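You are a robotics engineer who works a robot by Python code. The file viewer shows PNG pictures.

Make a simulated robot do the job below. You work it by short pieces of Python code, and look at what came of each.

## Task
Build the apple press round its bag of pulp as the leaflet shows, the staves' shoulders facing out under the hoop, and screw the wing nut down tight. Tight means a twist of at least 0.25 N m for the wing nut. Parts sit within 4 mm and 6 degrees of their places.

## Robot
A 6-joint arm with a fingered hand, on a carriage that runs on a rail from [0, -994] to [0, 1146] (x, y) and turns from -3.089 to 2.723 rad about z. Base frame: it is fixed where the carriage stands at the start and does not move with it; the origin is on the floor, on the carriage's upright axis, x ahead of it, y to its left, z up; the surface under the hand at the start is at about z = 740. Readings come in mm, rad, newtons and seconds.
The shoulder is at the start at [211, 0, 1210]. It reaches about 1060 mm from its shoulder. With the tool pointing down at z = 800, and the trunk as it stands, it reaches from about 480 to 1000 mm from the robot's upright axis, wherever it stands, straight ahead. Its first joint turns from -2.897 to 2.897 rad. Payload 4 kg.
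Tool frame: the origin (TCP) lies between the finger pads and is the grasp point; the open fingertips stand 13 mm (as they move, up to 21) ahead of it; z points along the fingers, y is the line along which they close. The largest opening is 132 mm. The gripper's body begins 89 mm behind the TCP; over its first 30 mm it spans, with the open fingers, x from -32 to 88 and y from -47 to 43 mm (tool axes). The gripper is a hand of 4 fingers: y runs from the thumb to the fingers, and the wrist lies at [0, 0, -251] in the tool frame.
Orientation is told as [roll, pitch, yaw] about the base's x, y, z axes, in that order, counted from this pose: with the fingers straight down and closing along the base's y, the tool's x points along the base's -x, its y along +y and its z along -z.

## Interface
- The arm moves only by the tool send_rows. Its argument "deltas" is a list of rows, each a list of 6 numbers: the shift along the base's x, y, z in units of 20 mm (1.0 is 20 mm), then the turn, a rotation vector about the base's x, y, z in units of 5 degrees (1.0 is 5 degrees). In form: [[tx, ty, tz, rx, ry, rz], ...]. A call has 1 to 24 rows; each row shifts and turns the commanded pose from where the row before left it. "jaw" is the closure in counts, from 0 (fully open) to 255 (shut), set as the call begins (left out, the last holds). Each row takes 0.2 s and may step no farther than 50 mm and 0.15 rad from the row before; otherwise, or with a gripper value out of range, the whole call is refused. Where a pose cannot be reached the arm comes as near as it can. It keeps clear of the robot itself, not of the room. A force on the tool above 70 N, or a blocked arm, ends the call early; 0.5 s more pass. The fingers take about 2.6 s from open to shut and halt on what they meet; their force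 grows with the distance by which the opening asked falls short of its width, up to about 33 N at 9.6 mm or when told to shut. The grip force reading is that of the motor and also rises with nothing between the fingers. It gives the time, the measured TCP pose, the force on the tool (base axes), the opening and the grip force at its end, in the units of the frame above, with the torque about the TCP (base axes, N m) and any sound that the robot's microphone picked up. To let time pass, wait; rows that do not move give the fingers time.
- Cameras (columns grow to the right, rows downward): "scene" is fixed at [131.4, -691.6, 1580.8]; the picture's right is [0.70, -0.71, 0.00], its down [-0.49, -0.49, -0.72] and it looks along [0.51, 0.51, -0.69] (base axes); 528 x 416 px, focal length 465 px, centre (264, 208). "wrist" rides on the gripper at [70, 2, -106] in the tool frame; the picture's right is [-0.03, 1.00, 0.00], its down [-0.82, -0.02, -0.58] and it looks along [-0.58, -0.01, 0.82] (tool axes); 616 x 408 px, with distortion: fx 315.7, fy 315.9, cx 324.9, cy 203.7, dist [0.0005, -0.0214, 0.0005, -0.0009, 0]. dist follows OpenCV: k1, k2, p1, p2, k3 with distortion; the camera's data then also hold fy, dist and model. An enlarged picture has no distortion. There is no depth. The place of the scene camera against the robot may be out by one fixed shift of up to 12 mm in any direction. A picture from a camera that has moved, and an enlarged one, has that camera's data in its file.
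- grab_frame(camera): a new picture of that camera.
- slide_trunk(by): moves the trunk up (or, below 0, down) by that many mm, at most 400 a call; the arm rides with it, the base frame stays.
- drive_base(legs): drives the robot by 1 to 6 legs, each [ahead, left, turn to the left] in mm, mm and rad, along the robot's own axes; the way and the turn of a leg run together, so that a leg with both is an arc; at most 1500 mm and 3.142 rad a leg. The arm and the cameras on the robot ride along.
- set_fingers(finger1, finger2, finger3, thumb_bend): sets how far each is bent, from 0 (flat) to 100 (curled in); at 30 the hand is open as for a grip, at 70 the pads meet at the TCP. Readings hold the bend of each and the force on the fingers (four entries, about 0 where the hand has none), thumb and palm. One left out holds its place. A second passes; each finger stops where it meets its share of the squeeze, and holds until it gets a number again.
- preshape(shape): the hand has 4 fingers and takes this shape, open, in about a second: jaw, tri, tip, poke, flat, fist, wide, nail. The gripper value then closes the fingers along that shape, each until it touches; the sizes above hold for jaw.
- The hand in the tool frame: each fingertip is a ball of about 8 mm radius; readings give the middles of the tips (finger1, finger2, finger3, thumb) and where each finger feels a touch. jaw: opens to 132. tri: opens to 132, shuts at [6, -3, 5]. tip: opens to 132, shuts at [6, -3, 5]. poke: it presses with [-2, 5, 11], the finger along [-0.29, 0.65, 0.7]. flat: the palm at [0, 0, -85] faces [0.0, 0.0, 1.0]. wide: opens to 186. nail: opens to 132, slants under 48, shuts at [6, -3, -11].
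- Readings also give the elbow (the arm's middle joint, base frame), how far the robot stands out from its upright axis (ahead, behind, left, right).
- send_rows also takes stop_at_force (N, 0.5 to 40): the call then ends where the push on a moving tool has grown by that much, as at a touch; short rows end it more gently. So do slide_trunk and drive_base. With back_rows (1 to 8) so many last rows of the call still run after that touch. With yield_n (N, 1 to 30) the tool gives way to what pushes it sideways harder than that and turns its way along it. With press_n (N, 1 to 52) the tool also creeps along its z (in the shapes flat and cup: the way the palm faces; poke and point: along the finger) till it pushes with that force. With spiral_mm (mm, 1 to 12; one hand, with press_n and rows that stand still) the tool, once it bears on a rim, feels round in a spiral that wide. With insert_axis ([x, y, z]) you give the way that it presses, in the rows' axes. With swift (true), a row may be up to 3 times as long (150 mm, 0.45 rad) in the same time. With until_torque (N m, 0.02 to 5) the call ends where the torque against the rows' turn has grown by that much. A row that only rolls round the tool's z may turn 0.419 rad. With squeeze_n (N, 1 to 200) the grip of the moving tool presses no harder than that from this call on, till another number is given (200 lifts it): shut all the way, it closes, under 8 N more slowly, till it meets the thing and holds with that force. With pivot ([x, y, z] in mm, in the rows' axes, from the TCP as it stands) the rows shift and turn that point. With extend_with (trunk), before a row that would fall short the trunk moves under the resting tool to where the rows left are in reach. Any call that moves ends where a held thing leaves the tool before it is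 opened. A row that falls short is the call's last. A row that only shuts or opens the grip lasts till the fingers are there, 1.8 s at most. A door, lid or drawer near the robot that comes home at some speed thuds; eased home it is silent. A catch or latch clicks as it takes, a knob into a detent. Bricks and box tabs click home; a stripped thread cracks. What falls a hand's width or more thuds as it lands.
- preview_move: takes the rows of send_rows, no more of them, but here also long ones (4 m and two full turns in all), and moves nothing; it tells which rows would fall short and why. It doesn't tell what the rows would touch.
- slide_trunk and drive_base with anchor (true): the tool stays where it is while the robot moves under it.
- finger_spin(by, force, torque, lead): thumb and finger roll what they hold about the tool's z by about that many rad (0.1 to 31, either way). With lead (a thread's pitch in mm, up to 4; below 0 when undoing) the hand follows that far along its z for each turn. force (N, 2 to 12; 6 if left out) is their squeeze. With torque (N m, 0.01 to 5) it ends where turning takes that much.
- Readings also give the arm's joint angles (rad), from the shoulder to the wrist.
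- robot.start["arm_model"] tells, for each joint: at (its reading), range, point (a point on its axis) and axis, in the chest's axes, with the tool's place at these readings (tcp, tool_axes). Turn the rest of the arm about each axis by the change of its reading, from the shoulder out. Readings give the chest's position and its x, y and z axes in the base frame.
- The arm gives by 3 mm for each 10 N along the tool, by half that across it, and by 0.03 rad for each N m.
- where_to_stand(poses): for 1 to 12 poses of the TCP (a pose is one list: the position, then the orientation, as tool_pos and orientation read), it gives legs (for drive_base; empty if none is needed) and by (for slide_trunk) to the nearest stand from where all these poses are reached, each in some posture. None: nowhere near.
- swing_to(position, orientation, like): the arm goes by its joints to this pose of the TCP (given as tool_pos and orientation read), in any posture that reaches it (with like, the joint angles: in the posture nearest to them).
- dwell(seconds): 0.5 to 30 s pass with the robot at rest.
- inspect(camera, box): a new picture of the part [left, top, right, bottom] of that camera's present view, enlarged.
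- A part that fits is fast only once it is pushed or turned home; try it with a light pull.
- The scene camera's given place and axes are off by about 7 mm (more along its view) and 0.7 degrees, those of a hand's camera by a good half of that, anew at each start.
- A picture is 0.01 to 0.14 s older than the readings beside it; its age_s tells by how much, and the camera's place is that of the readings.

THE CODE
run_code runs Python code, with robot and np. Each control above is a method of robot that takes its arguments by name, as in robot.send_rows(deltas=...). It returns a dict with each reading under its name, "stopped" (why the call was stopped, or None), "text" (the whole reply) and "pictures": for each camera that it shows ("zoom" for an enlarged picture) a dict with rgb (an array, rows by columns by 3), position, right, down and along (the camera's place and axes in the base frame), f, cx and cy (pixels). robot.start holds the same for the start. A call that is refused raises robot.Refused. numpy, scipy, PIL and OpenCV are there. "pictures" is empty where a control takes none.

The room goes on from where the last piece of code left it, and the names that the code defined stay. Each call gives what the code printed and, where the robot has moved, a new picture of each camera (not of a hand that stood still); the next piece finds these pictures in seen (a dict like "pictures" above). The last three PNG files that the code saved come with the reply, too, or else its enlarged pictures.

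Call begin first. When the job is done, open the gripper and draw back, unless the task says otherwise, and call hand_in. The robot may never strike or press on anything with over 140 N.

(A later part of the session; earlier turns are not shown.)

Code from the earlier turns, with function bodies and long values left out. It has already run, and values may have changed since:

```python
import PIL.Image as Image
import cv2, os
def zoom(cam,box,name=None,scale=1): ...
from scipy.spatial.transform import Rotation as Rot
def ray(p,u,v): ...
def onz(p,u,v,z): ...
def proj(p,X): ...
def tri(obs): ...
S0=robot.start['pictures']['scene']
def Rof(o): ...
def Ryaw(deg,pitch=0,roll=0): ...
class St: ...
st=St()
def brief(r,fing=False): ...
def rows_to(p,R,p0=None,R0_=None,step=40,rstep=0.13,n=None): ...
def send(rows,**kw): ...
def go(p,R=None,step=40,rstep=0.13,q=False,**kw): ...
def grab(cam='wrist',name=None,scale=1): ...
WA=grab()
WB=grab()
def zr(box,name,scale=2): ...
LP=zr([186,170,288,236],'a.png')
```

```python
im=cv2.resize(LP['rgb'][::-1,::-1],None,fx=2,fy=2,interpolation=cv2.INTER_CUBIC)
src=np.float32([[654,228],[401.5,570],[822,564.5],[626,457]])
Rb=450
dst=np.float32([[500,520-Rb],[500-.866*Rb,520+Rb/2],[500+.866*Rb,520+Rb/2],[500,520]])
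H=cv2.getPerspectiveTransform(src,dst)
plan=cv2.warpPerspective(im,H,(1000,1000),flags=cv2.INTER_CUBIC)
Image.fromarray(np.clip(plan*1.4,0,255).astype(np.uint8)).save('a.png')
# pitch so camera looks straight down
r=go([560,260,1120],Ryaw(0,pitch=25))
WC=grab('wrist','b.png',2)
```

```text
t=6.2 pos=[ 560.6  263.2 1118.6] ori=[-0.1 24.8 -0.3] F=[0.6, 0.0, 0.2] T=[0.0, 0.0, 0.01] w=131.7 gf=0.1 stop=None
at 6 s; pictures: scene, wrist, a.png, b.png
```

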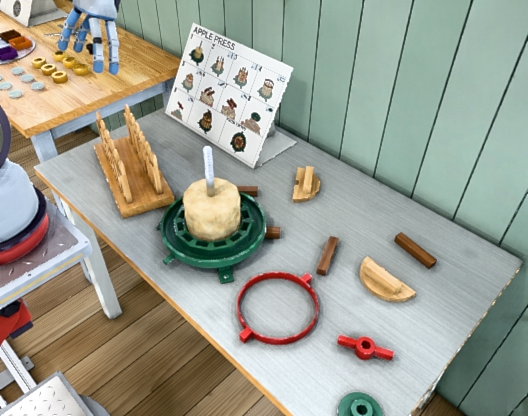

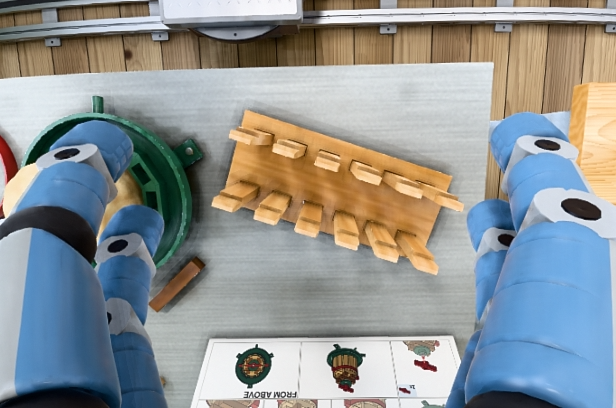

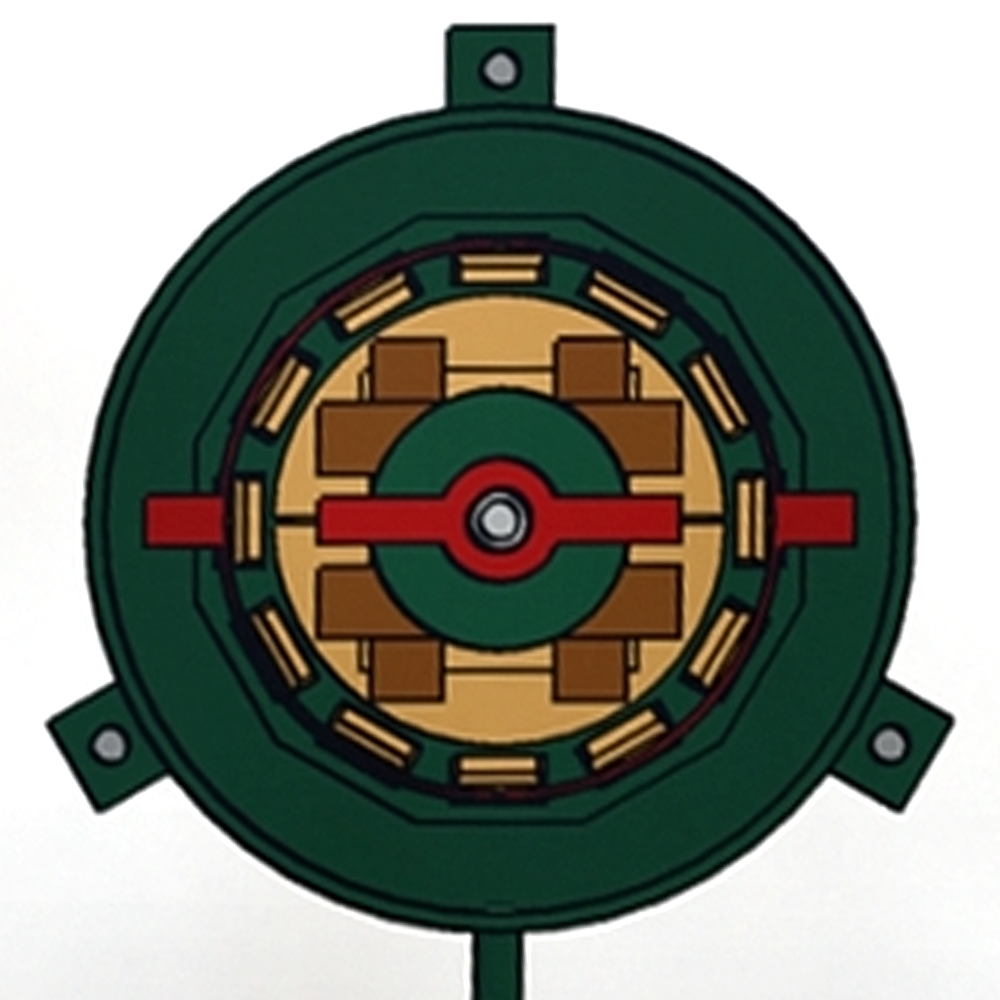

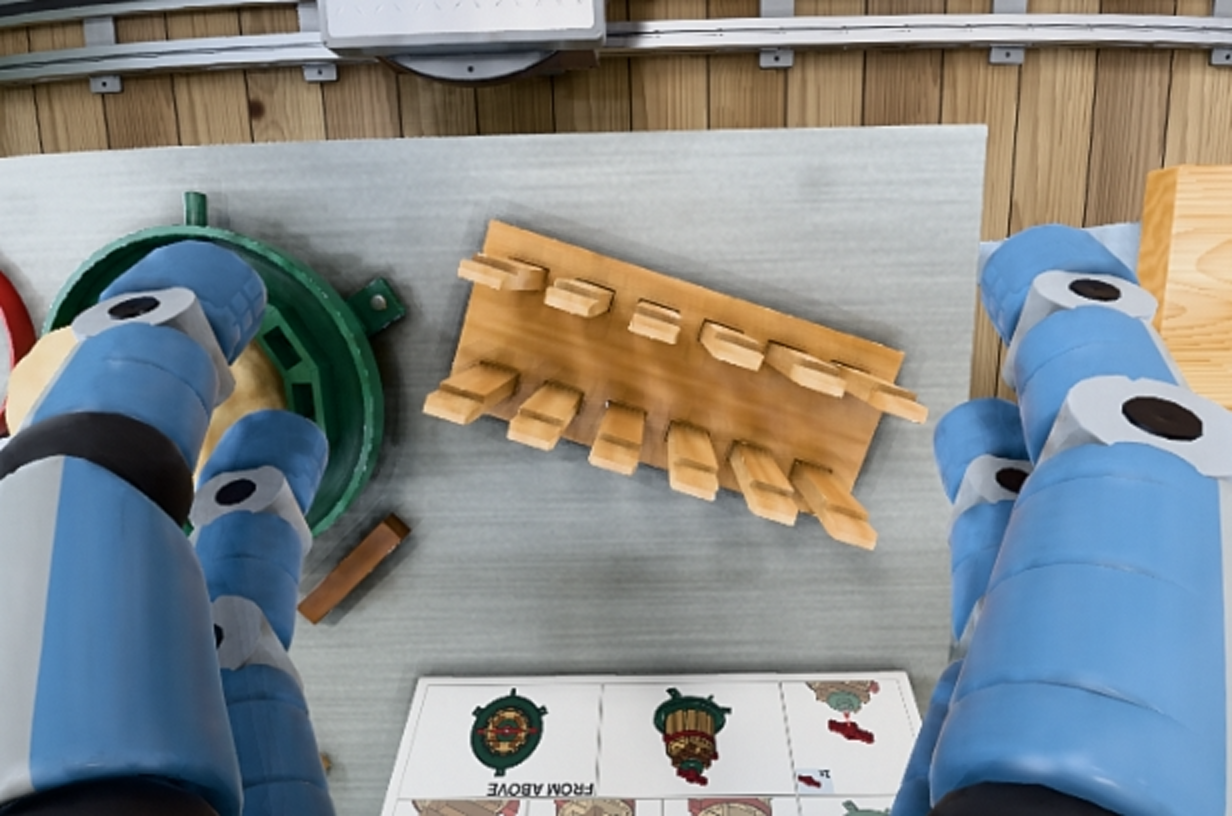

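```python
def grab(cam='wrist',name=None,scale=1):
    r=robot.grab_frame(camera=cam); p=dict(r['pictures'][cam]); 
    p['tp']=np.array(r.get('tool_pos',st.last['tool_pos']),float); p['tR']=Rof(r.get('orientation',st.last['orientation']))
    if name:
        im=p['rgb']
        if scale!=1: im=cv2.resize(im,None,fx=scale,fy=scale,interpolation=cv2.INTER_CUBIC)
        Image.fromarray(im).save(name)
    return p
r=robot.grab_frame(camera='wrist'); print(r['text']); print(r.keys())
p=r['pictures']['wrist']; Rt=Rof(st.last['orientation'])
print(Rt.T@(p['position']-st.last['tool_pos'])); 
with np.printoptions(precision=4): print(Rt.T@p['right'],Rt.T@p['down'],Rt.T@p['along'])
print(tri([(WB,186.5,173.5),(WC,209,338)]),tri([(WB,453,170),(WC,453,336)]))
print(tri([(WB,148,392),(S0,294,67)]))
```

```text
taken
dict_keys(['stopped', 'text', 'taken', 'pictures'])
[  69.7    1.2 -105.3]
[-0.0252  0.9998  0.0021] [-0.8163 -0.0194 -0.5774] [-0.5772 -0.0164  0.8165]
(array([869.3,  44.8, 741.5]), [1.29, 1.29]) (array([852.3, 459.2, 776. ]), [0.89, 0.89])
(array([1002.2,   60. , 1009.5]), [5.83, 5.83])
at 6 s; pictures: none, as the robot has not moved
```

```python
CAMP=np.array([70,1.5,-105.7]); CAMA=np.array([-0.5772,-0.0164,0.8165])
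def view_pose(T,R,dist): return np.array(T)-dist*(R@CAMA)-R@CAMP
def shot(box=None,cam='wrist',name=None,scale=1):
    r0=robot.dwell(seconds=0.5); st.last=r0
    if box is None: p=dict(robot.grab_frame(camera=cam)['pictures'][cam])
    else: p=dict(robot.inspect(camera=cam,box=[float(b) for b in box])['pictures']['zoom'])
    p['tp']=np.array(r0['tool_pos'],float); p['tR']=Rof(r0['orientation'])
    if name:
        im=p['rgb']
        if scale!=1: im=cv2.resize(im,None,fx=scale,fy=scale,interpolation=cv2.INTER_CUBIC)
        Image.fromarray(im).save(name)
    return p
T=[915,230,850]
views=[]
for yaw,pitch,roll,d in [(0,0,0,380),(0,-20,0,420),(30,0,0,400),(50,0,-20,400),(0,10,20,400),(-30,0,0,400),(-60,0,20,400),(-80,5,35,400),(-40,-15,10,450),(0,0,0,500)]:
    R=Ryaw(yaw,pitch,roll); P=view_pose(T,R,d); views.append((P,R)); print(yaw,pitch,roll,P,R[:,2]*100)
```

```text
0 0 0 [ 765.7  234.7 1054.6] [   0.    0. -100.]
0 -20 0 [ 671.8  235.4 1014. ] [ 34.2   0.  -94. ]
30 0 0 [ 773.1  153.9 1070.9] [   0.    0. -100.]
50 0 -20 [ 750.1  158.4 1055.8] [ 26.2 -22.  -94. ]
0 10 20 [ 792.9  159.2 1084.1] [-16.3  34.2 -92.5]
-30 0 0 [ 778.2  314.8 1070.9] [   0.    0. -100.]
-60 0 20 [ 773.2  333.9 1059.3] [ 29.6  17.1 -94. ]
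-80 5 35 [ 769.3  350.8 1047.2] [ 55.2  17.  -81.6]
-40 -15 10 [ 697.8  360.5 1050.8] [ 30.7  -3.1 -95.1]
0 0 0 [ 696.4  236.7 1152.5] [   0.    0. -100.]
at 6 s; pictures: none, as the robot has not moved
```

```python
cal=[]
for P,R in views:
    r=go(P,R)
    p=shot([170,100,480,305]); cal.append(p)
ims=[cv2.resize(p['rgb'],(308,204)) for p in cal]
Image.fromarray(np.vstack([np.hstack(ims[:5]),np.hstack(ims[5:])])).save('a.png')
print({k:v for k,v in cal[0].items() if k!='rgb'})
```

```text
t=7.9 pos=[ 767.   234.1 1053.2] ori=[-0.1  0.1 -0.1] F=[-0.1, 0.0, 0.0] T=[-0.02, 0.0, -0.04] w=131.7 gf=0.1 stop=None
t=9.5 pos=[ 669.9  234.3 1013.6] ori=[ -0.1 -20.2   0.1] F=[-0.2, 0.7, 0.4] T=[0.03, 0.0, -0.02] w=131.7 gf=0.0 stop=None
t=11.6 pos=[ 775.4  152.7 1073.3] ori=[ 0.1  0.1 30.2] F=[0.4, -0.6, 0.4] T=[-0.02, 0.0, -0.01] w=131.7 gf=0.0 stop=None
t=13.3 pos=[ 750.7  159.5 1056.8] ori=[-20.    0.   50.1] F=[0.1, 0.4, -0.6] T=[0.0, 0.01, -0.02] w=131.7 gf=0.1 stop=None
t=15.9 pos=[ 794.7  158.7 1083.9] ori=[20.1 10.1 -0.1] F=[-0.2, -0.4, -0.9] T=[0.03, 0.02, -0.01] w=131.7 gf=0.1 stop=None
t=17.8 pos=[ 778.9  314.6 1071.5] ori=[ -0.1  -0.3 -30.1] F=[-0.8, -0.2, 0.8] T=[0.0, 0.02, 0.02] w=131.7 gf=0.2 stop=None
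t=19.6 pos=[ 773.8  334.1 1059.1] ori=[ 20.2   0.1 -59.8] F=[0.3, -0.8, -0.2] T=[0.01, 0.0, -0.04] w=131.7 gf=0.1 stop=None
t=21.6 pos=[ 771.   350.5 1046. ] ori=[ 35.    5.  -80.2] F=[-0.4, -0.8, -1.1] T=[0.0, 0.04, 0.0] w=131.7 gf=0.2 stop=None
t=23.9 pos=[ 698.8  361.7 1052. ] ori=[  9.8 -15.3 -39.9] F=[0.0, 0.5, 1.3] T=[-0.01, 0.0, 0.0] w=131.7 gf=0.1 stop=None
t=26.0 pos=[ 699.1  237.3 1152.3] ori=[0.1 0.  0.1] F=[-0.9, 0.2, 0.1] T=[0.01, 0.0, -0.02] w=131.7 gf=0.0 stop=None
{'position': array([ 694.7,  235.9, 1158.4]), 'right': array([ 0.,  1., -0.]), 'down': array([ 0.8, -0. ,  0.6]), 'along': array([ 0.6, -0. , -0.8]), 'f': 625.5, 'cx': 307.3, 'cy': 207.8, 'age_s': 0.085, 'tp': array([ 767. ,  233.7, 1053.2]), 'tR': array([[-1.,  0.,  0.],
       [ 0.,  1.,  0.],
       [-0.,  0., -1.]])}
at 26 s; pictures: scene, wrist, a.png
```

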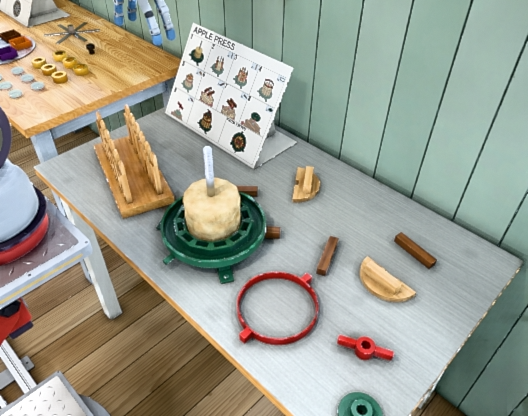

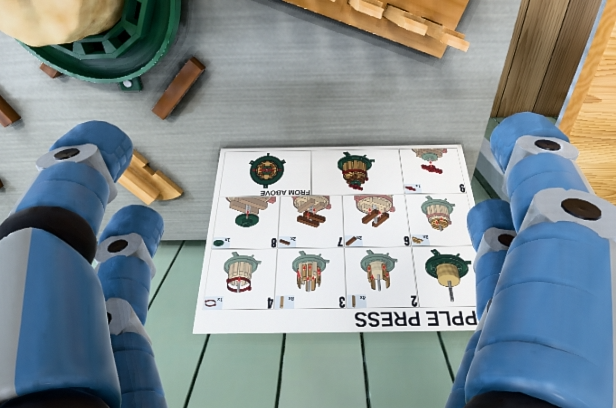

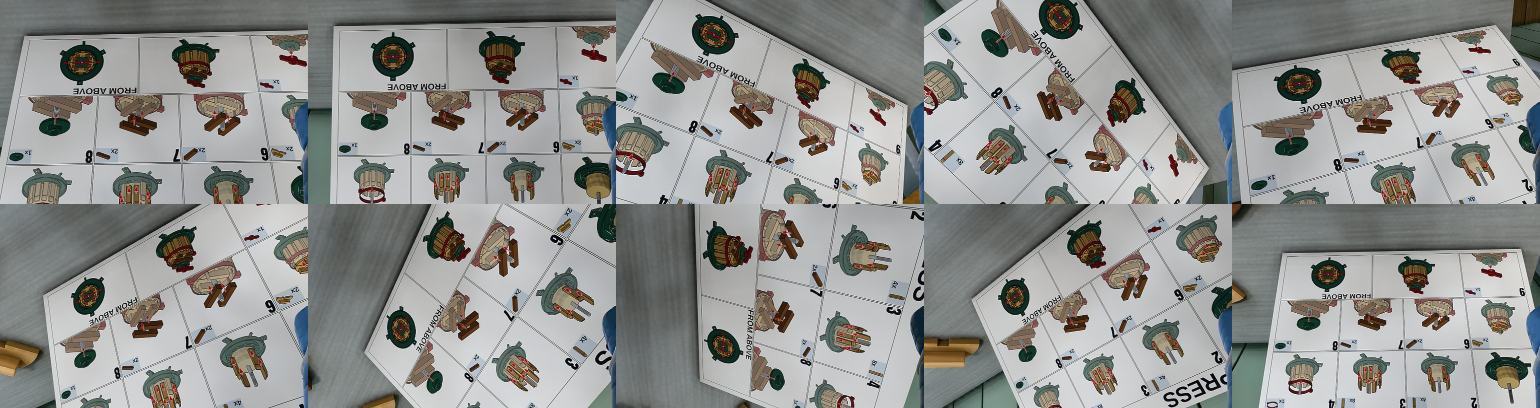

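```python
from scipy.optimize import least_squares
sift=cv2.SIFT_create(4000)
G=[cv2.cvtColor(p['rgb'],cv2.COLOR_RGB2GRAY) for p in cal]
KP=[sift.detectAndCompute(g,None) for g in G]
ref=1
bf=cv2.BFMatcher()
Hs={}
for i in range(len(cal)):
    if i==ref: continue
    m=[a for a,b in bf.knnMatch(KP[ref][1],KP[i][1],k=2) if a.distance<0.75*b.distance]
    a=np.float32([KP[ref][0][x.queryIdx].pt for x in m]);b=np.float32([KP[i][0][x.trainIdx].pt for x in m])
    H,inl=cv2.findHomography(a,b,cv2.RANSAC,1.0); inl=inl[:,0]>0
    Hs[i]=(a[inl],b[inl]); print(i,len(m),inl.sum())
def corr(p,x,dp=None):
    # x: dpos (cam axes) 3, rotvec (cam axes) 3
    C=np.stack([p['right'],p['down'],p['along']],1)
    U,_,Vt=np.linalg.svd(C);C=U@Vt
    q=dict(p); q['position']=np.array(p['position'])+C@x[:3]
    C2=C@Rot.from_rotvec(x[3:6]).as_matrix()
    if dp is not None:
        q['position']=q['position']+dp[:3]; C2=Rot.from_rotvec(dp[3:]).as_matrix()@C2
    q['right'],q['down'],q['along']=C2.T; return q
def rays(p,uv):
    d=np.outer((uv[:,0]+.5-p['cx'])/p['f'],p['right'])+np.outer((uv[:,1]+.5-p['cy'])/p['f'],p['down'])+p['along']; return d
N=len(cal)
def res(x,per=True):
    cs=[corr(p,x[:6],x[9+6*i:15+6*i] if per else None) for i,p in enumerate(cal)]
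    n=np.array([-1,x[6],x[7]]); o=cs[ref]['position']; out=[]
    for i,(a,b) in Hs.items():
        d=rays(cs[ref],a); t=(x[8]-n@o)/(d@n); X=o+d*t[:,None]
        out.append(((proj(cs[i],X)-.5-b)/0.4*np.sqrt(60/len(a))).ravel())
    if per:
        e=x[9:].reshape(-1,6); out.append((e[:,:3]/0.3).ravel()); out.append((e[:,3:]/0.001).ravel())
    out.append(x[:3]/4);out.append(x[3:6]/0.007)
    return np.concatenate(out)
x0=np.zeros(9+6*N); x0[7]=0.5;x0[8]=-860+0.5*741
s=least_squares(res,x0,x_scale='jac')
cov=np.linalg.inv(s.jac.T@s.jac)
with np.printoptions(precision=3):
    print(s.x[:3],np.degrees(s.x[3:6]),s.x[6:9],np.sqrt(np.mean(s.fun**2)))
    print(np.sqrt(np.diag(cov))[:3],np.degrees(np.sqrt(np.diag(cov))[3:6]))
    e=s.x[9:].reshape(-1,6); print(np.c_[e[:,:3],np.degrees(e[:,3:])])
```

```text
0 304 215
2 299 196
3 310 207
4 259 153
5 288 173
6 267 169
7 234 143
8 295 200
9 307 210
[ 4.891 -0.622  6.387] [-0.017  0.03  -0.362] [  -0.       0.576 -439.816] 0.40555838874557415
[0.387 0.349 1.386] [0.041 0.053 0.095]
[[ 0.206  0.01  -0.53   0.048  0.006 -0.011]
 [-0.138  0.627 -0.408  0.013  0.068  0.045]
 [ 0.246 -0.606 -0.105 -0.047  0.016 -0.068]
 [ 0.125 -0.185  0.18   0.006  0.011 -0.035]
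 [ 0.135  0.487 -0.081 -0.042 -0.061  0.064]
 [ 0.113 -0.537  0.386 -0.093 -0.076 -0.013]
 [-0.392  0.427 -0.026  0.039  0.06   0.007]
 [-0.159 -0.48   0.554 -0.065 -0.042 -0.06 ]
 [-0.033 -0.015  0.054  0.019  0.016  0.001]
 [-0.104  0.272 -0.024  0.028  0.029  0.043]]
at 26 s; pictures: none, as the robot has not moved
```

```python
CX=s.x[:6].copy()
def C(p): return corr(p,CX)
print(tri([(S0,207.5,149),(C(WA),302,48)]))
go([620,100,1150],Ryaw(0,pitch=20))
R=Ryaw(0,pitch=35); P=view_pose([600,-50,780],R,400); print(P)
go(P,R)
B1=shot([195,105,455,305],name='a.png',scale=2)
```

```text
(array([ 610. ,  -62. , 1007.2]), [7.92, 7.92])
t=27.8 pos=[ 621.2   99.5 1150. ] ori=[-0.2 20.1 -0.1] F=[0.1, -0.4, 0.1] T=[0.01, 0.01, -0.03] w=131.7 gf=0.1 stop=None
[ 594.9  -44.9 1053.2]
t=29.4 pos=[ 599.   -46.7 1051.5] ori=[-0.1 34.7  0.1] F=[-0.5, 0.4, -0.1] T=[0.01, 0.02, -0.03] w=131.7 gf=0.0 stop=None
at 30 s; pictures: scene, wrist, a.png
```

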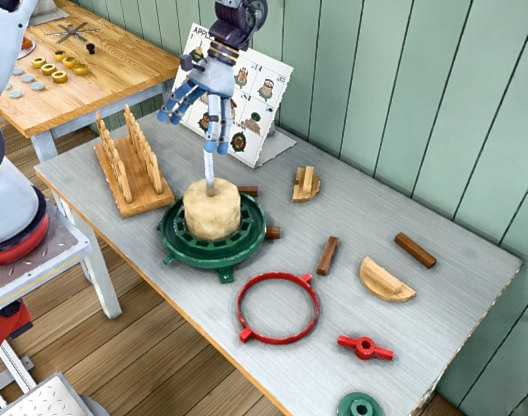

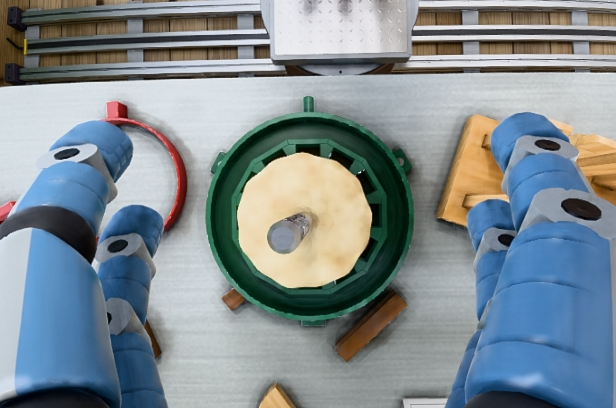

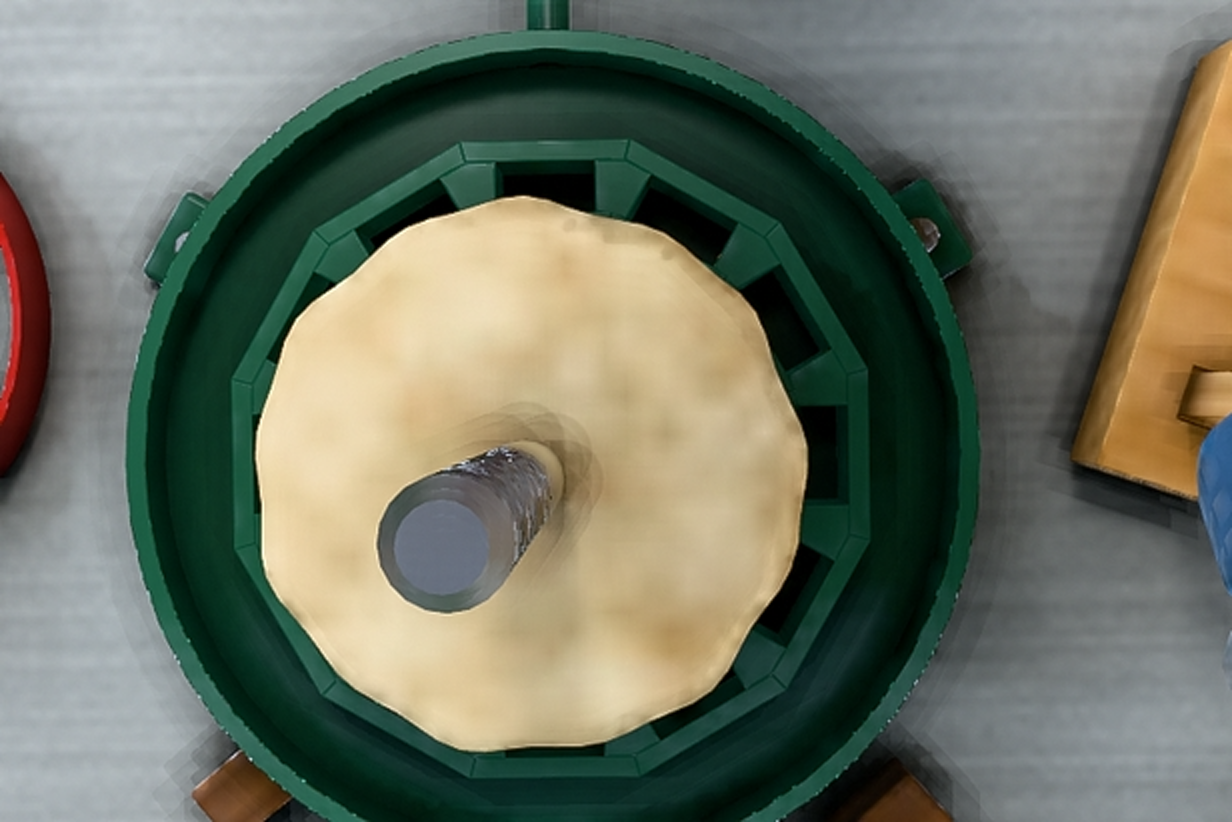

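```python
def turn_to(P,yaw,pitch=0,**kw):
    # go by explicit yaw path (never the short way through the joint limit)
    y0=st.yaw; n=max(1,int(np.ceil(abs(yaw-y0)/80)))
    p0=st.p.copy(); rows=[]; pa=p0; Ra=st.R
    for i in range(1,n+1):
        Rb_=Ryaw(y0+(yaw-y0)*i/n,pitch); pb=p0+(np.array(P,float)-p0)*i/n
        rows+=rows_to(pb,Rb_,pa,Ra,step=kw.get('step',40),rstep=kw.get('rstep',0.13)); pa,Ra=pb,Rb_
    kw.pop('step',None);kw.pop('rstep',None);q=kw.pop('q',False)
    r=send(rows,**kw); st.yaw=yaw
    if not q or r['stopped']: brief(r)
    return r
go([599,-46,1120])
BV=[]
for yaw,pitch in [(0,12),(-90,5),(-180,5),(-250,5)]:
    R=Ryaw(yaw,pitch); P=view_pose([603,-63,800],R,430); print(P)
    turn_to([P[0],P[1],1120],yaw,pitch)
    go(P)
    BV.append(shot([195,95,455,305]))
    go([P[0],P[1],1120],q=True)
for p,n in zip(BV[:3],'abc'): Image.fromarray(cv2.resize(p['rgb'],None,fx=2,fy=2,interpolation=cv2.INTER_CUBIC)).save(n+'.png')
```

```text
t=30.8 pos=[ 600.3  -47.5 1119.9] ori=[-0.1 34.6  0.1] F=[-0.3, -0.5, 0.3] T=[0.01, 0.01, -0.01] w=131.7 gf=0.1 stop=None
[ 479.7  -57.4 1077.1]
t=32.1 pos=[ 480.9  -59.5 1119.2] ori=[ 0.1 11.8  0.1] F=[0.5, 0.4, 0.4] T=[0.03, 0.01, -0.02] w=131.7 gf=0.1 stop=None
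t=33.0 pos=[ 481.2  -57.  1075.7] ori=[ 0.1 12.   0.1] F=[0.3, 0.4, 0.2] T=[-0.03, -0.02, 0.0] w=131.7 gf=0.1 stop=None
[ 608.6   93.1 1060. ]
t=37.4 pos=[ 608.9   94.4 1119. ] ori=[  0.   5. -90.] F=[-0.3, -0.8, -0.1] T=[0.02, 0.03, -0.03] w=131.7 gf=0.0 stop=None
t=38.3 pos=[ 609.4   95.1 1058.6] ori=[  0.    5.  -89.8] F=[0.4, 0.6, -1.0] T=[-0.01, 0.01, 0.0] w=131.7 gf=0.0 stop=None
[ 759.1  -68.6 1060. ]
t=42.8 pos=[ 762.2  -68.9 1120.4] ori=[ -0.2   4.9 179.8] F=[0.2, 0.3, -0.2] T=[0.01, -0.01, 0.03] w=131.7 gf=0.0 stop=None
t=43.6 pos=[ 762.1  -67.7 1059. ] ori=[ -0.2   4.9 179.9] F=[0.8, 0.0, 0.4] T=[0.0, 0.01, -0.03] w=131.7 gf=0.2 stop=None
[ 651.2 -211.6 1060. ]
t=47.3 pos=[ 653.8 -211.1 1121.5] ori=[  0.    4.9 109.7] F=[0.0, 0.4, -0.6] T=[0.0, -0.03, -0.02] w=131.7 gf=0.1 stop=None
t=48.1 pos=[ 654. -210. 1062.] ori=[  0.1   4.9 109.9] F=[-0.4, -0.7, 0.4] T=[0.01, -0.01, 0.0] w=131.7 gf=0.0 stop=None
at 49 s; pictures: scene, wrist, a.png, b.png, c.png
```

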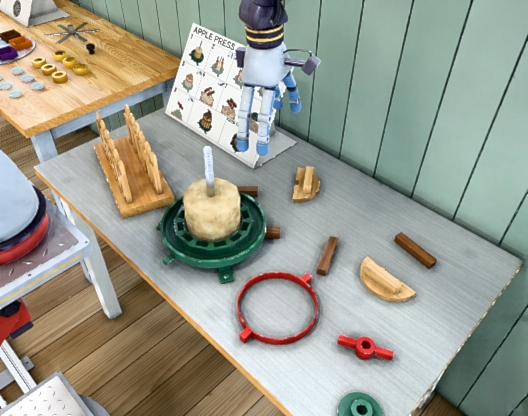

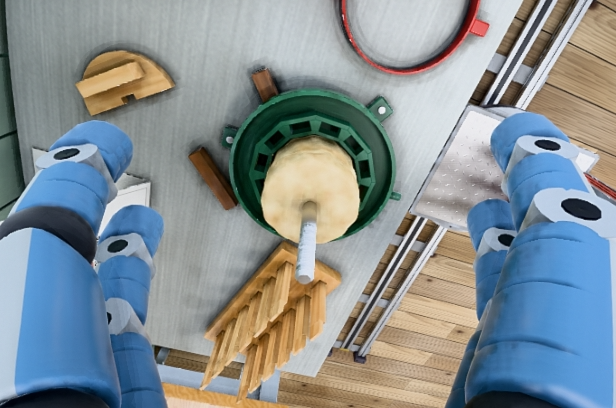

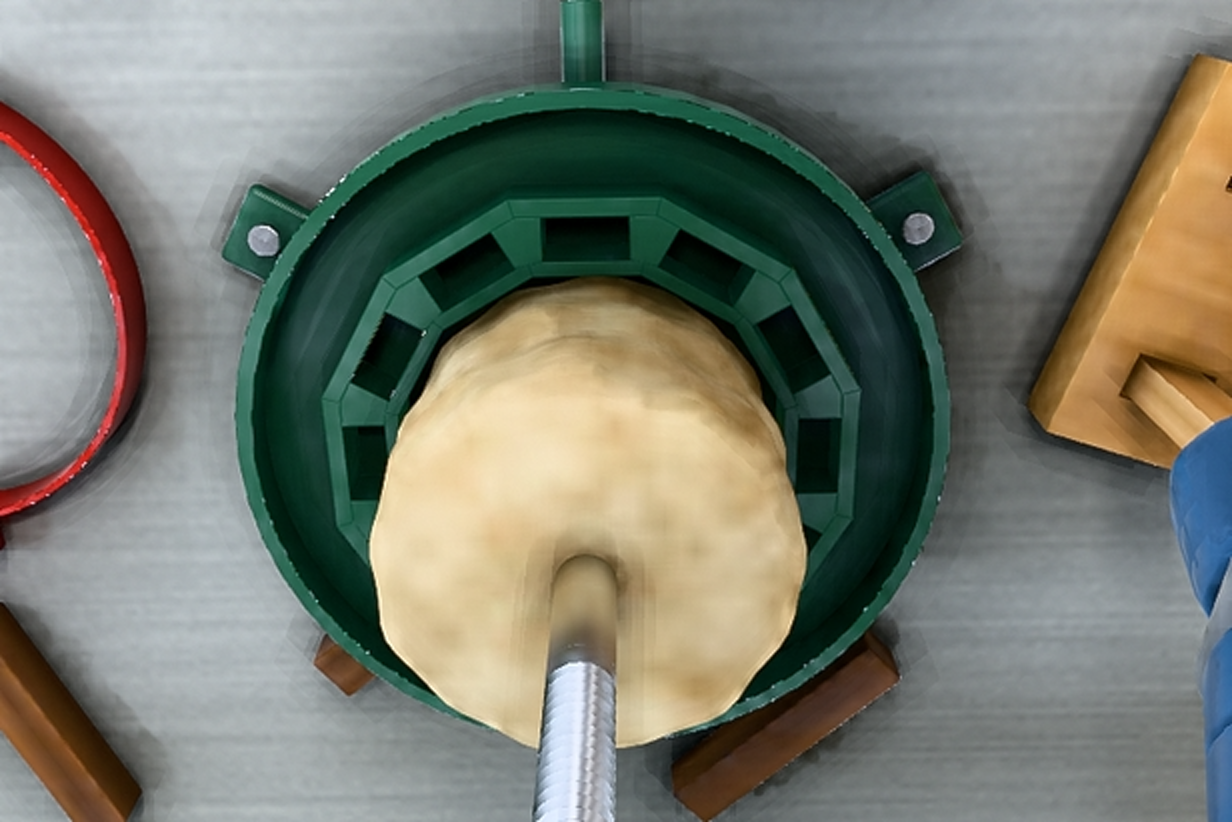

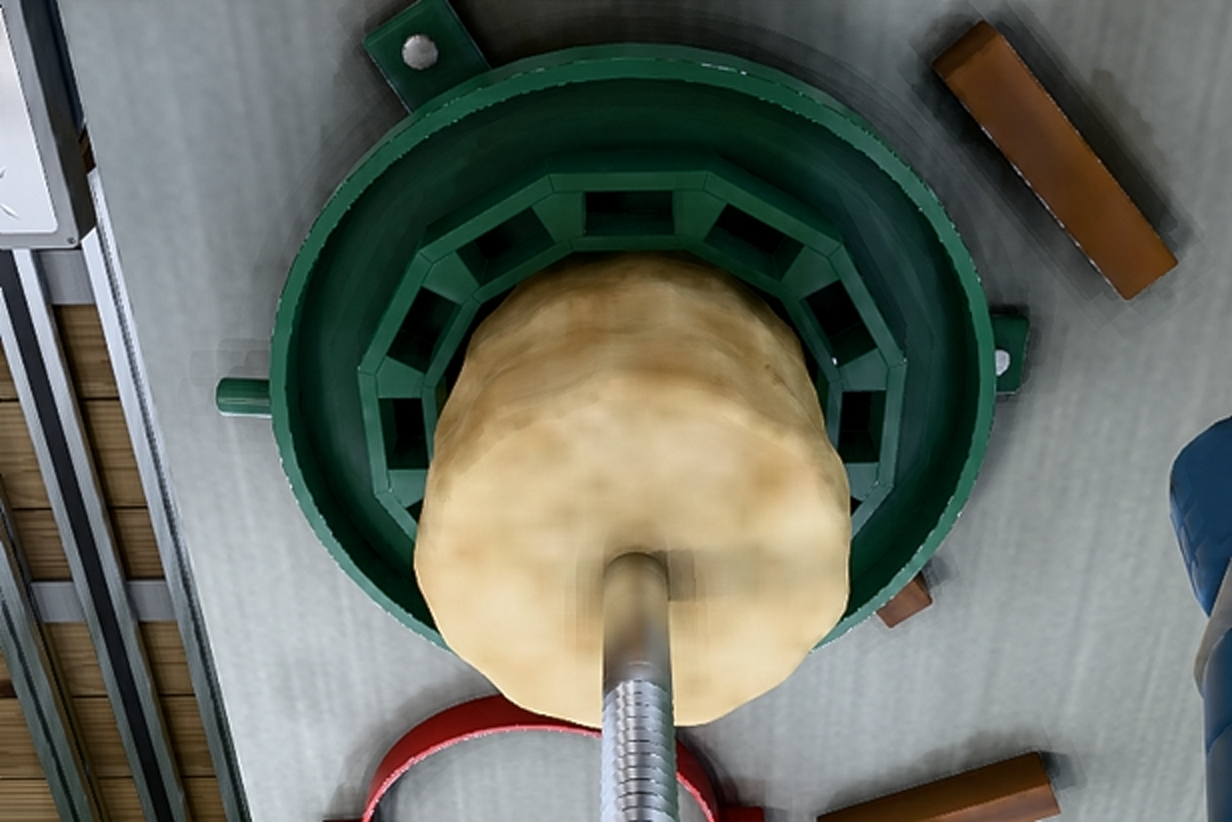

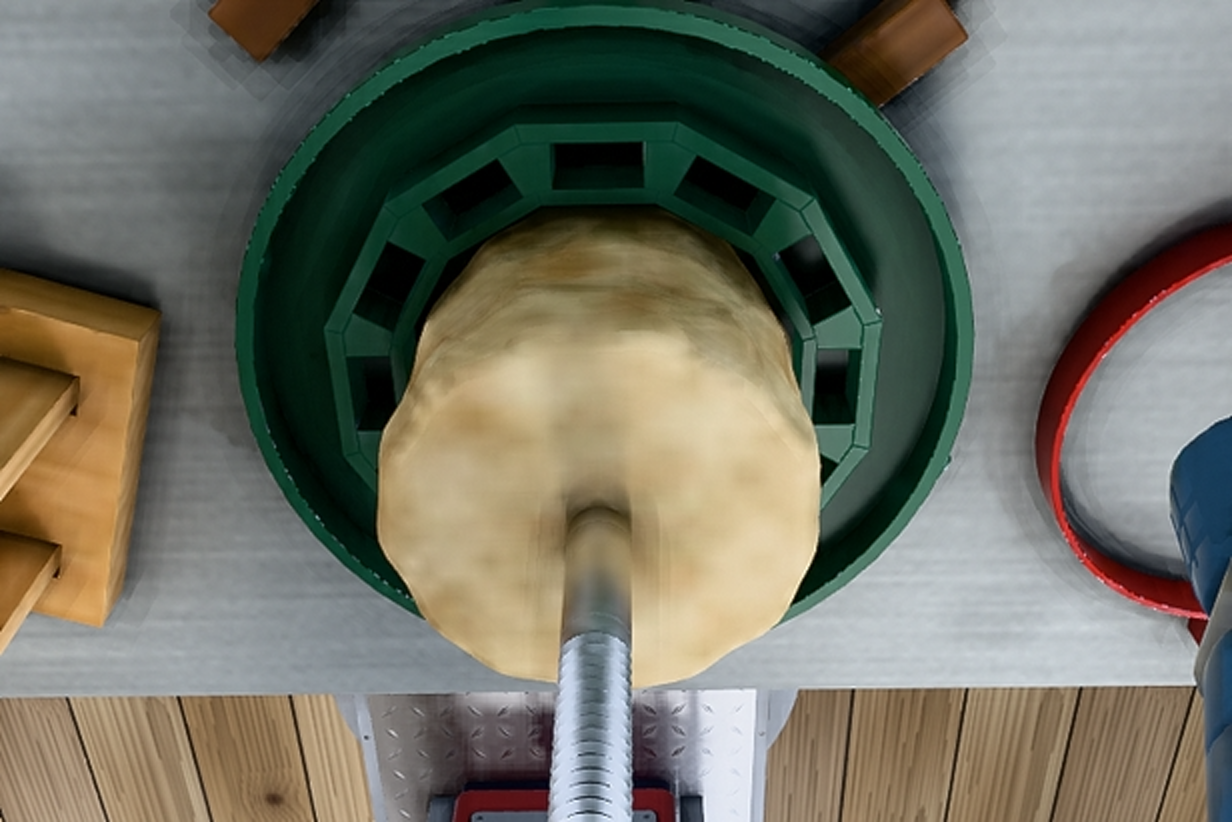

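```python
obs=[(B1,{195:(461,142),165:(629,140),135:(778,222),105:(867,371),75:(868,539),45:(785,687),15:(639,776),-15:(474,778),-45:(326,696),-75:(235,547),-105:(232,380),-135:(315,231)}),
(BV[0],{195:(509,199),165:(661,198),135:(793,269),105:(861,390),75:(853,517),225:(383,278),255:(323,399),285:(337,526)}),
(BV[1],{105:(550,174),75:(708,171),45:(842,243),15:(905,360),-15:(893,484),135:(420,252),165:(360,369),195:(375,493)}),
(BV[2],{15:(515,125),-15:(677,122),-45:(815,198),-75:(881,321),-105:(868,448),45:(385,206),75:(326,330),105:(343,457)})]
xs0=s.x.copy(); n0=len(xs0)
def res2(x):
    out=[res(x[:n0])]; cx,cy,cz,Rr,a0=x[n0:n0+5]; e=x[n0+5:].reshape(-1,6)
    for (p,d),ee in zip(obs,e):
        a=np.radians(np.array(list(d.keys()))+a0); X=np.c_[cx+Rr*np.cos(a),cy+Rr*np.sin(a),np.full(len(a),cz)]
        out.append(((proj(corr(p,x[:6],ee),X)*2-np.array(list(d.values())))/1.2).ravel())
    out.append((e[:,:3]/0.3).ravel()); out.append((e[:,3:]/0.001).ravel())
    return np.concatenate(out)
s2=least_squares(res2,np.r_[xs0,603,-63,790,100,0,np.zeros(24)],x_scale='jac')
cov=np.linalg.inv(s2.jac.T@s2.jac); sd=np.sqrt(np.diag(cov))
with np.printoptions(precision=2):
    print(s2.x[:3],np.degrees(s2.x[3:6]),sd[:3]); print(s2.x[n0:n0+5],sd[n0:n0+5])
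    e=s2.x[n0+5:].reshape(-1,6); print(np.c_[e[:,:3],np.degrees(e[:,3:])]); print(s2.fun[len(res(xs0)):][:72])
CX=s2.x[:6].copy(); BC=s2.x[n0:n0+2].copy(); ZS=s2.x[n0+2]; A0=s2.x[n0+4]
for i,pts in [(0,[(541,218),(629,216),(629,260),(542,262)]),(1,[(584,192),(674,191),(675,235),(584,236)]),(2,[(551,143),(644,141),(645,187),(553,189)])]:
    q=corr(BV[i],CX,e[i+1]); print([onz(q,u/2,v/2,ZS)[:2]-BC for u,v in pts])
b1=tri([(C(BV[0]),918/2,228/2),(C(BV[1]),420/2,51/2)]);print(b1,np.linalg.norm(b1[0][:2]-BC))
print('spindle top',tri([(C(B1),442/2,547/2),(C(seen['wrist']),304.5,278)]))
print('bag top', tri([(C(BV[0]),585/2,585/2),(C(BV[2]),597/2,535/2),(C(BV[1]),636/2,582/2)]))
```

```text
[ 4.78 -0.62  6.25] [-0.01  0.04 -0.34] [0.37 0.33 1.35]
[617.14 -63.77 796.72  95.06   0.1 ] [0.29 0.28 0.9  0.34 0.11]
[[ 0.01 -0.09  0.06 -0.02 -0.    0.03]
 [ 0.07  0.02 -0.19  0.01  0.01 -0.  ]
 [-0.09  0.08  0.13 -0.    0.   -0.04]
 [ 0.01 -0.01  0.   -0.01 -0.01  0.01]]
[-1.32  1.27  0.5   0.07  0.74  0.49 -0.22 -1.74  1.16  0.29  1.18  0.68  1.32 -1.21 -2.34 -1.   -2.21 -1.34  0.93  1.97  0.56  0.09 -0.66  0.46 -0.52  1.33
  0.67 -0.29 -0.58  0.51 -0.8  -0.58 -0.79  0.48  0.14 -0.74  0.35 -0.47  1.7  -0.34 -0.7  -0.54  0.76 -0.37 -0.13  0.19  1.03  1.27 -0.49  0.83 -0.68 -1.42
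 -0.97  0.8   0.8  -0.61 -0.25  0.68  0.4   0.6  -0.69  0.07  0.41 -0.25  0.91  0.34 -0.95 -0.22 -0.93 -0.37  1.36 -1.05]
[array([-85.9, -14.5]), array([-86.1,  13.9]), array([-71.5,  13.6]), array([-71.3, -14.8])]
[array([-14.2,  85.6]), array([13.7, 85.5]), array([14.2, 71. ]), array([-14.6,  71.1])]
[array([86.3, 14. ]), array([ 86.4, -14.3]), array([ 71.8, -14.5]), array([71.7, 14.1])]
(array([548.7,  54.6, 749.7]), [0.02, 0.02]) 136.72676677464605
spindle top (array([ 617.5,  -63.9, 1007.3]), [0.21, 0.21])
bag top (array([617.7, -63.8, 882.1]), [0.49, 0.77, 0.38])
at 49 s; pictures: none, as the robot has not moved
```

```python
turn_to([560,-330,1120],-135,0)
go([520,-330,1080])
Z6=[0,0,0,0,0,0]
ims=[]
for sh in ['tip','tri','jaw']:
    r=robot.preshape(shape=sh); print(sh,r['fingertips'],r['bend'])
    for j in [150,200,230]:
        r=send([Z6],jaw=j); print('  ',j,r['grip_width'],r['fingertips'],r['bend'])
    w=grab('wrist'); z=zoom('scene',[210,60,420,230])
    ims.append(np.hstack([w['rgb'],z['rgb'][:408]]))
    r=send([Z6],jaw=0)
Image.fromarray(np.vstack(ims)).save('a.png')
```

```text
t=53.1 pos=[ 563.2 -329.8 1118.8] ori=[  -0.1    0.2 -134.9] F=[0.0, 0.8, -0.2] T=[-0.01, 0.01, 0.01] w=131.7 gf=0.1 stop=None
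t=53.8 pos=[ 520.7 -329.  1081.3] ori=[  -0.1    0.2 -135. ] F=[-0.8, -0.5, 0.6] T=[0.01, 0.03, 0.02] w=131.7 gf=0.0 stop=None
tip [[17.7, 74.1, 4.6], [-17.9, 74.2, 5.3], [-17.4, -73.8, 5.3], [18.5, -74.0, 4.9]] [30.0, 30.0, 30.0, 30.0]
   150 52.4 [[17.6, 34.3, 5.2], [-17.1, 33.6, 5.9], [-18.0, -34.4, 5.2], [17.4, -34.3, 6.3]] [54.0, 54.0, 54.0, 54.0]
   200 23.3 [[18.0, 14.0, 2.7], [-17.4, 13.9, 3.3], [-18.2, -14.0, 2.2], [19.0, -17.6, 3.8]] [67.0, 67.0, 67.0, 63.0]
   230 10.9 [[18.1, 11.7, 3.5], [-18.1, 11.3, 4.2], [-17.8, -11.5, 5.2], [17.7, -12.7, 5.3]] [68.0, 68.0, 68.0, 66.0]
tri [[18.1, 73.9, 5.4], [-17.7, 73.8, 4.5], [-18.3, -74.0, 5.1], [18.1, -74.7, 4.3]] [30.0, 30.0, 30.0, 31.0]
   150 52.7 [[17.0, 33.6, 5.1], [-19.2, 33.3, 5.2], [-17.8, -34.2, 5.5], [18.2, -34.5, 4.8]] [54.0, 54.0, 54.0, 54.0]
   200 25.9 [[17.6, 16.7, 3.8], [-18.1, 17.4, 4.2], [-18.2, -17.2, 3.5], [17.8, -19.6, 4.0]] [65.0, 65.0, 65.0, 62.0]
   230 12.7 [[18.0, 5.5, 1.5], [-17.7, 7.3, 1.4], [-18.1, -6.5, 2.4], [18.2, -9.2, 2.7]] [72.0, 71.0, 71.0, 67.0]
jaw [[18.1, 73.9, 6.3], [-17.8, 74.3, 6.4], [-18.6, -74.6, 5.0], [18.2, -72.9, 4.8]] [30.0, 29.0, 30.0, 30.0]
   150 52.5 [[18.3, 32.2, 5.3], [-18.9, 33.8, 6.1], [-17.7, -32.9, 4.8], [17.6, -33.8, 4.8]] [55.0, 54.0, 55.0, 53.0]
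   200 28.5 [[18.1, 19.9, 3.8], [-17.9, 19.6, 4.7], [-17.9, -20.2, 3.1], [18.2, -21.6, 5.6]] [63.0, 63.0, 63.0, 61.0]
   230 11.7 [[18.2, 10.4, 3.8], [-17.8, 10.7, 4.1], [-18.4, -12.2, 4.7], [17.9, -13.0, 4.7]] [69.0, 68.0, 68.0, 66.0]
at 78 s; pictures: scene, wrist, a.png
```

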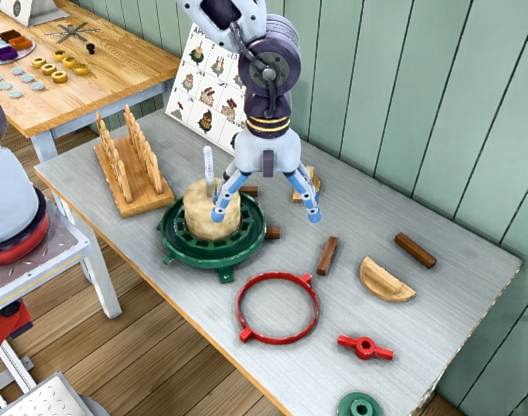

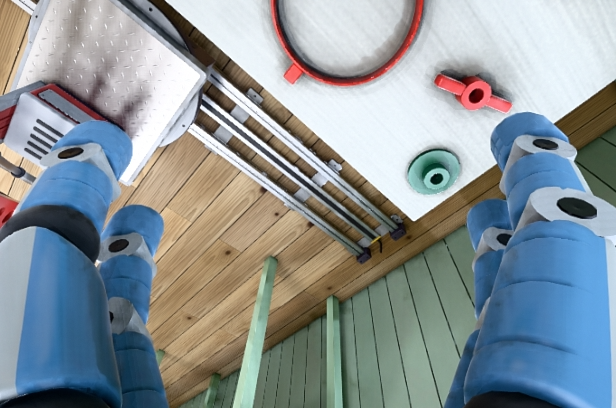

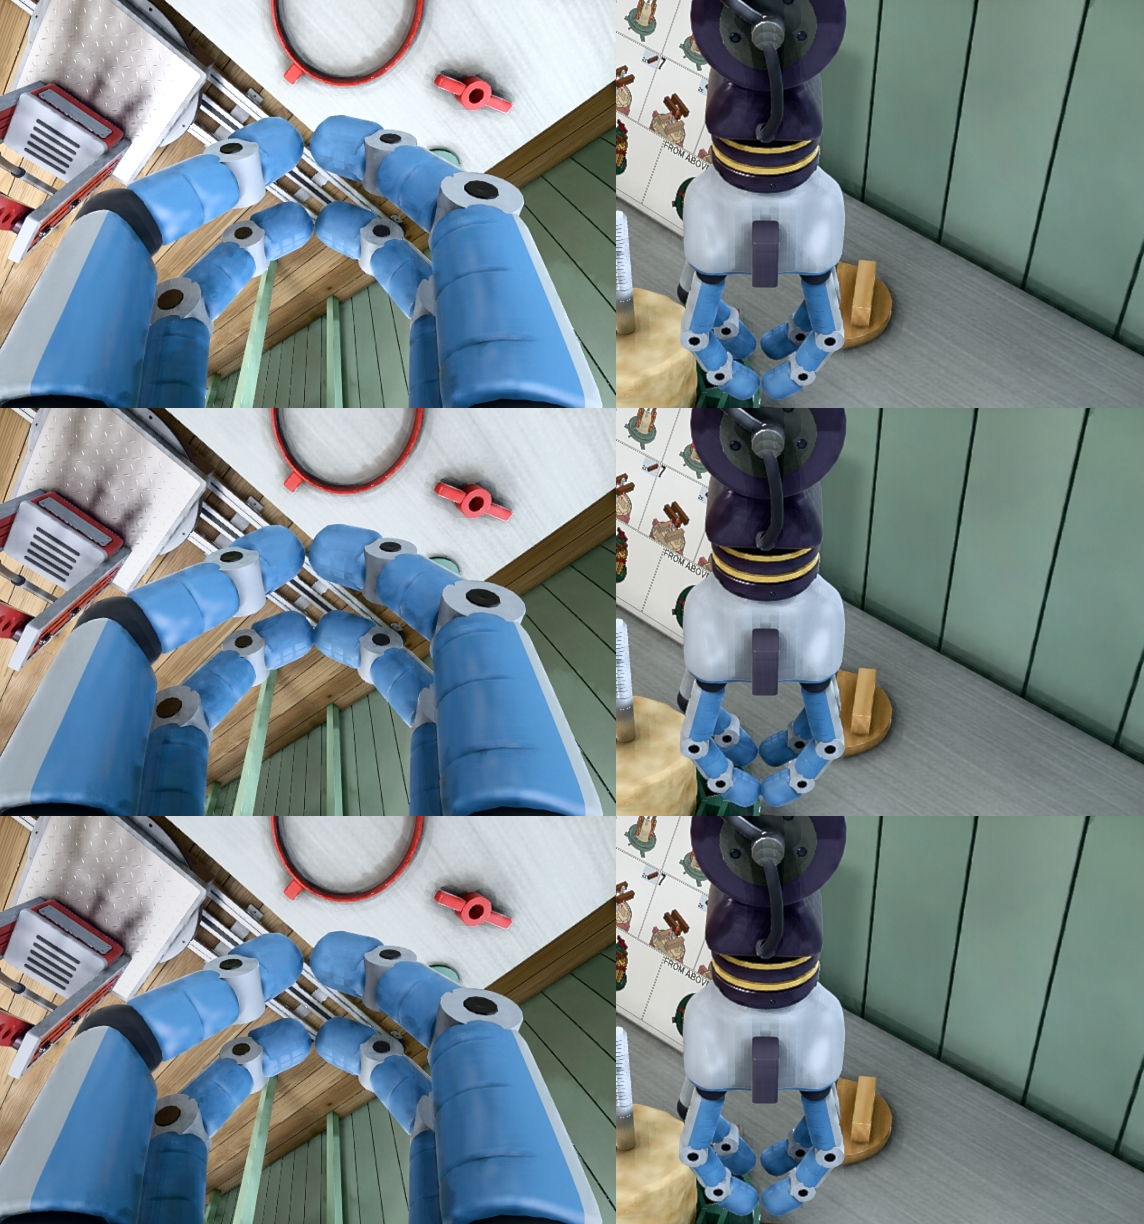

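```python
robot.preshape(shape='jaw')
go([560,-250,1130])
turn_to([620,100,1130],-108,0)
RV=[]
def look(T,yaw,pitch,d,box,zsafe=1120,name=None):
    R=Ryaw(yaw,pitch); P=view_pose(T,R,d); print(P)
    zs=max(zsafe,P[2])
    turn_to([P[0],P[1],zs],yaw,pitch,q=True); go(P)
    p=shot(box,name=name,scale=2); return p
RV.append(look([570,290,830],-108,10,400,[195,95,455,305],name='a.png'))
RV.append(look([570,290,830],-18,25,400,[175,95,475,305],name='b.png'))
RV.append(look([570,290,830],-198,5,400,[175,95,475,305],name='c.png'))
```

```text
t=79.9 pos=[ 559.8 -249.2 1131.5] ori=[   0.     0.1 -135. ] F=[0.2, -0.2, 0.4] T=[0.02, 0.02, -0.01] w=131.9 gf=0.2 stop=None
t=82.2 pos=[ 624.5  100.6 1129. ] ori=[  -0.2   -0.1 -107.9] F=[-0.1, 0.2, -0.8] T=[-0.03, -0.02, -0.01] w=131.9 gf=0.1 stop=None
[ 611.9  402.6 1075.5]
t=85.1 pos=[ 612.8  404.9 1076.3] ori=[  -0.2   10.  -108.3] F=[-0.3, 0.3, -0.5] T=[-0.03, -0.01, -0.01] w=131.9 gf=0.1 stop=None
[ 521.7  311.  1098.2]
t=89.5 pos=[ 524.6  312.7 1098.3] ori=[  0.2  25.2 -18.2] F=[0.9, 0.5, -0.5] T=[-0.01, 0.03, -0.01] w=131.9 gf=0.1 stop=None
[ 702.5  241.6 1064.1]
t=97.1 pos=[ 705.4  240.9 1063.2] ori=[  0.1   4.6 161.9] F=[-0.5, -0.3, 0.5] T=[-0.02, -0.01, -0.04] w=131.9 gf=0.1 stop=None
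at 98 s; pictures: scene, wrist, a.png, b.png, c.png
```

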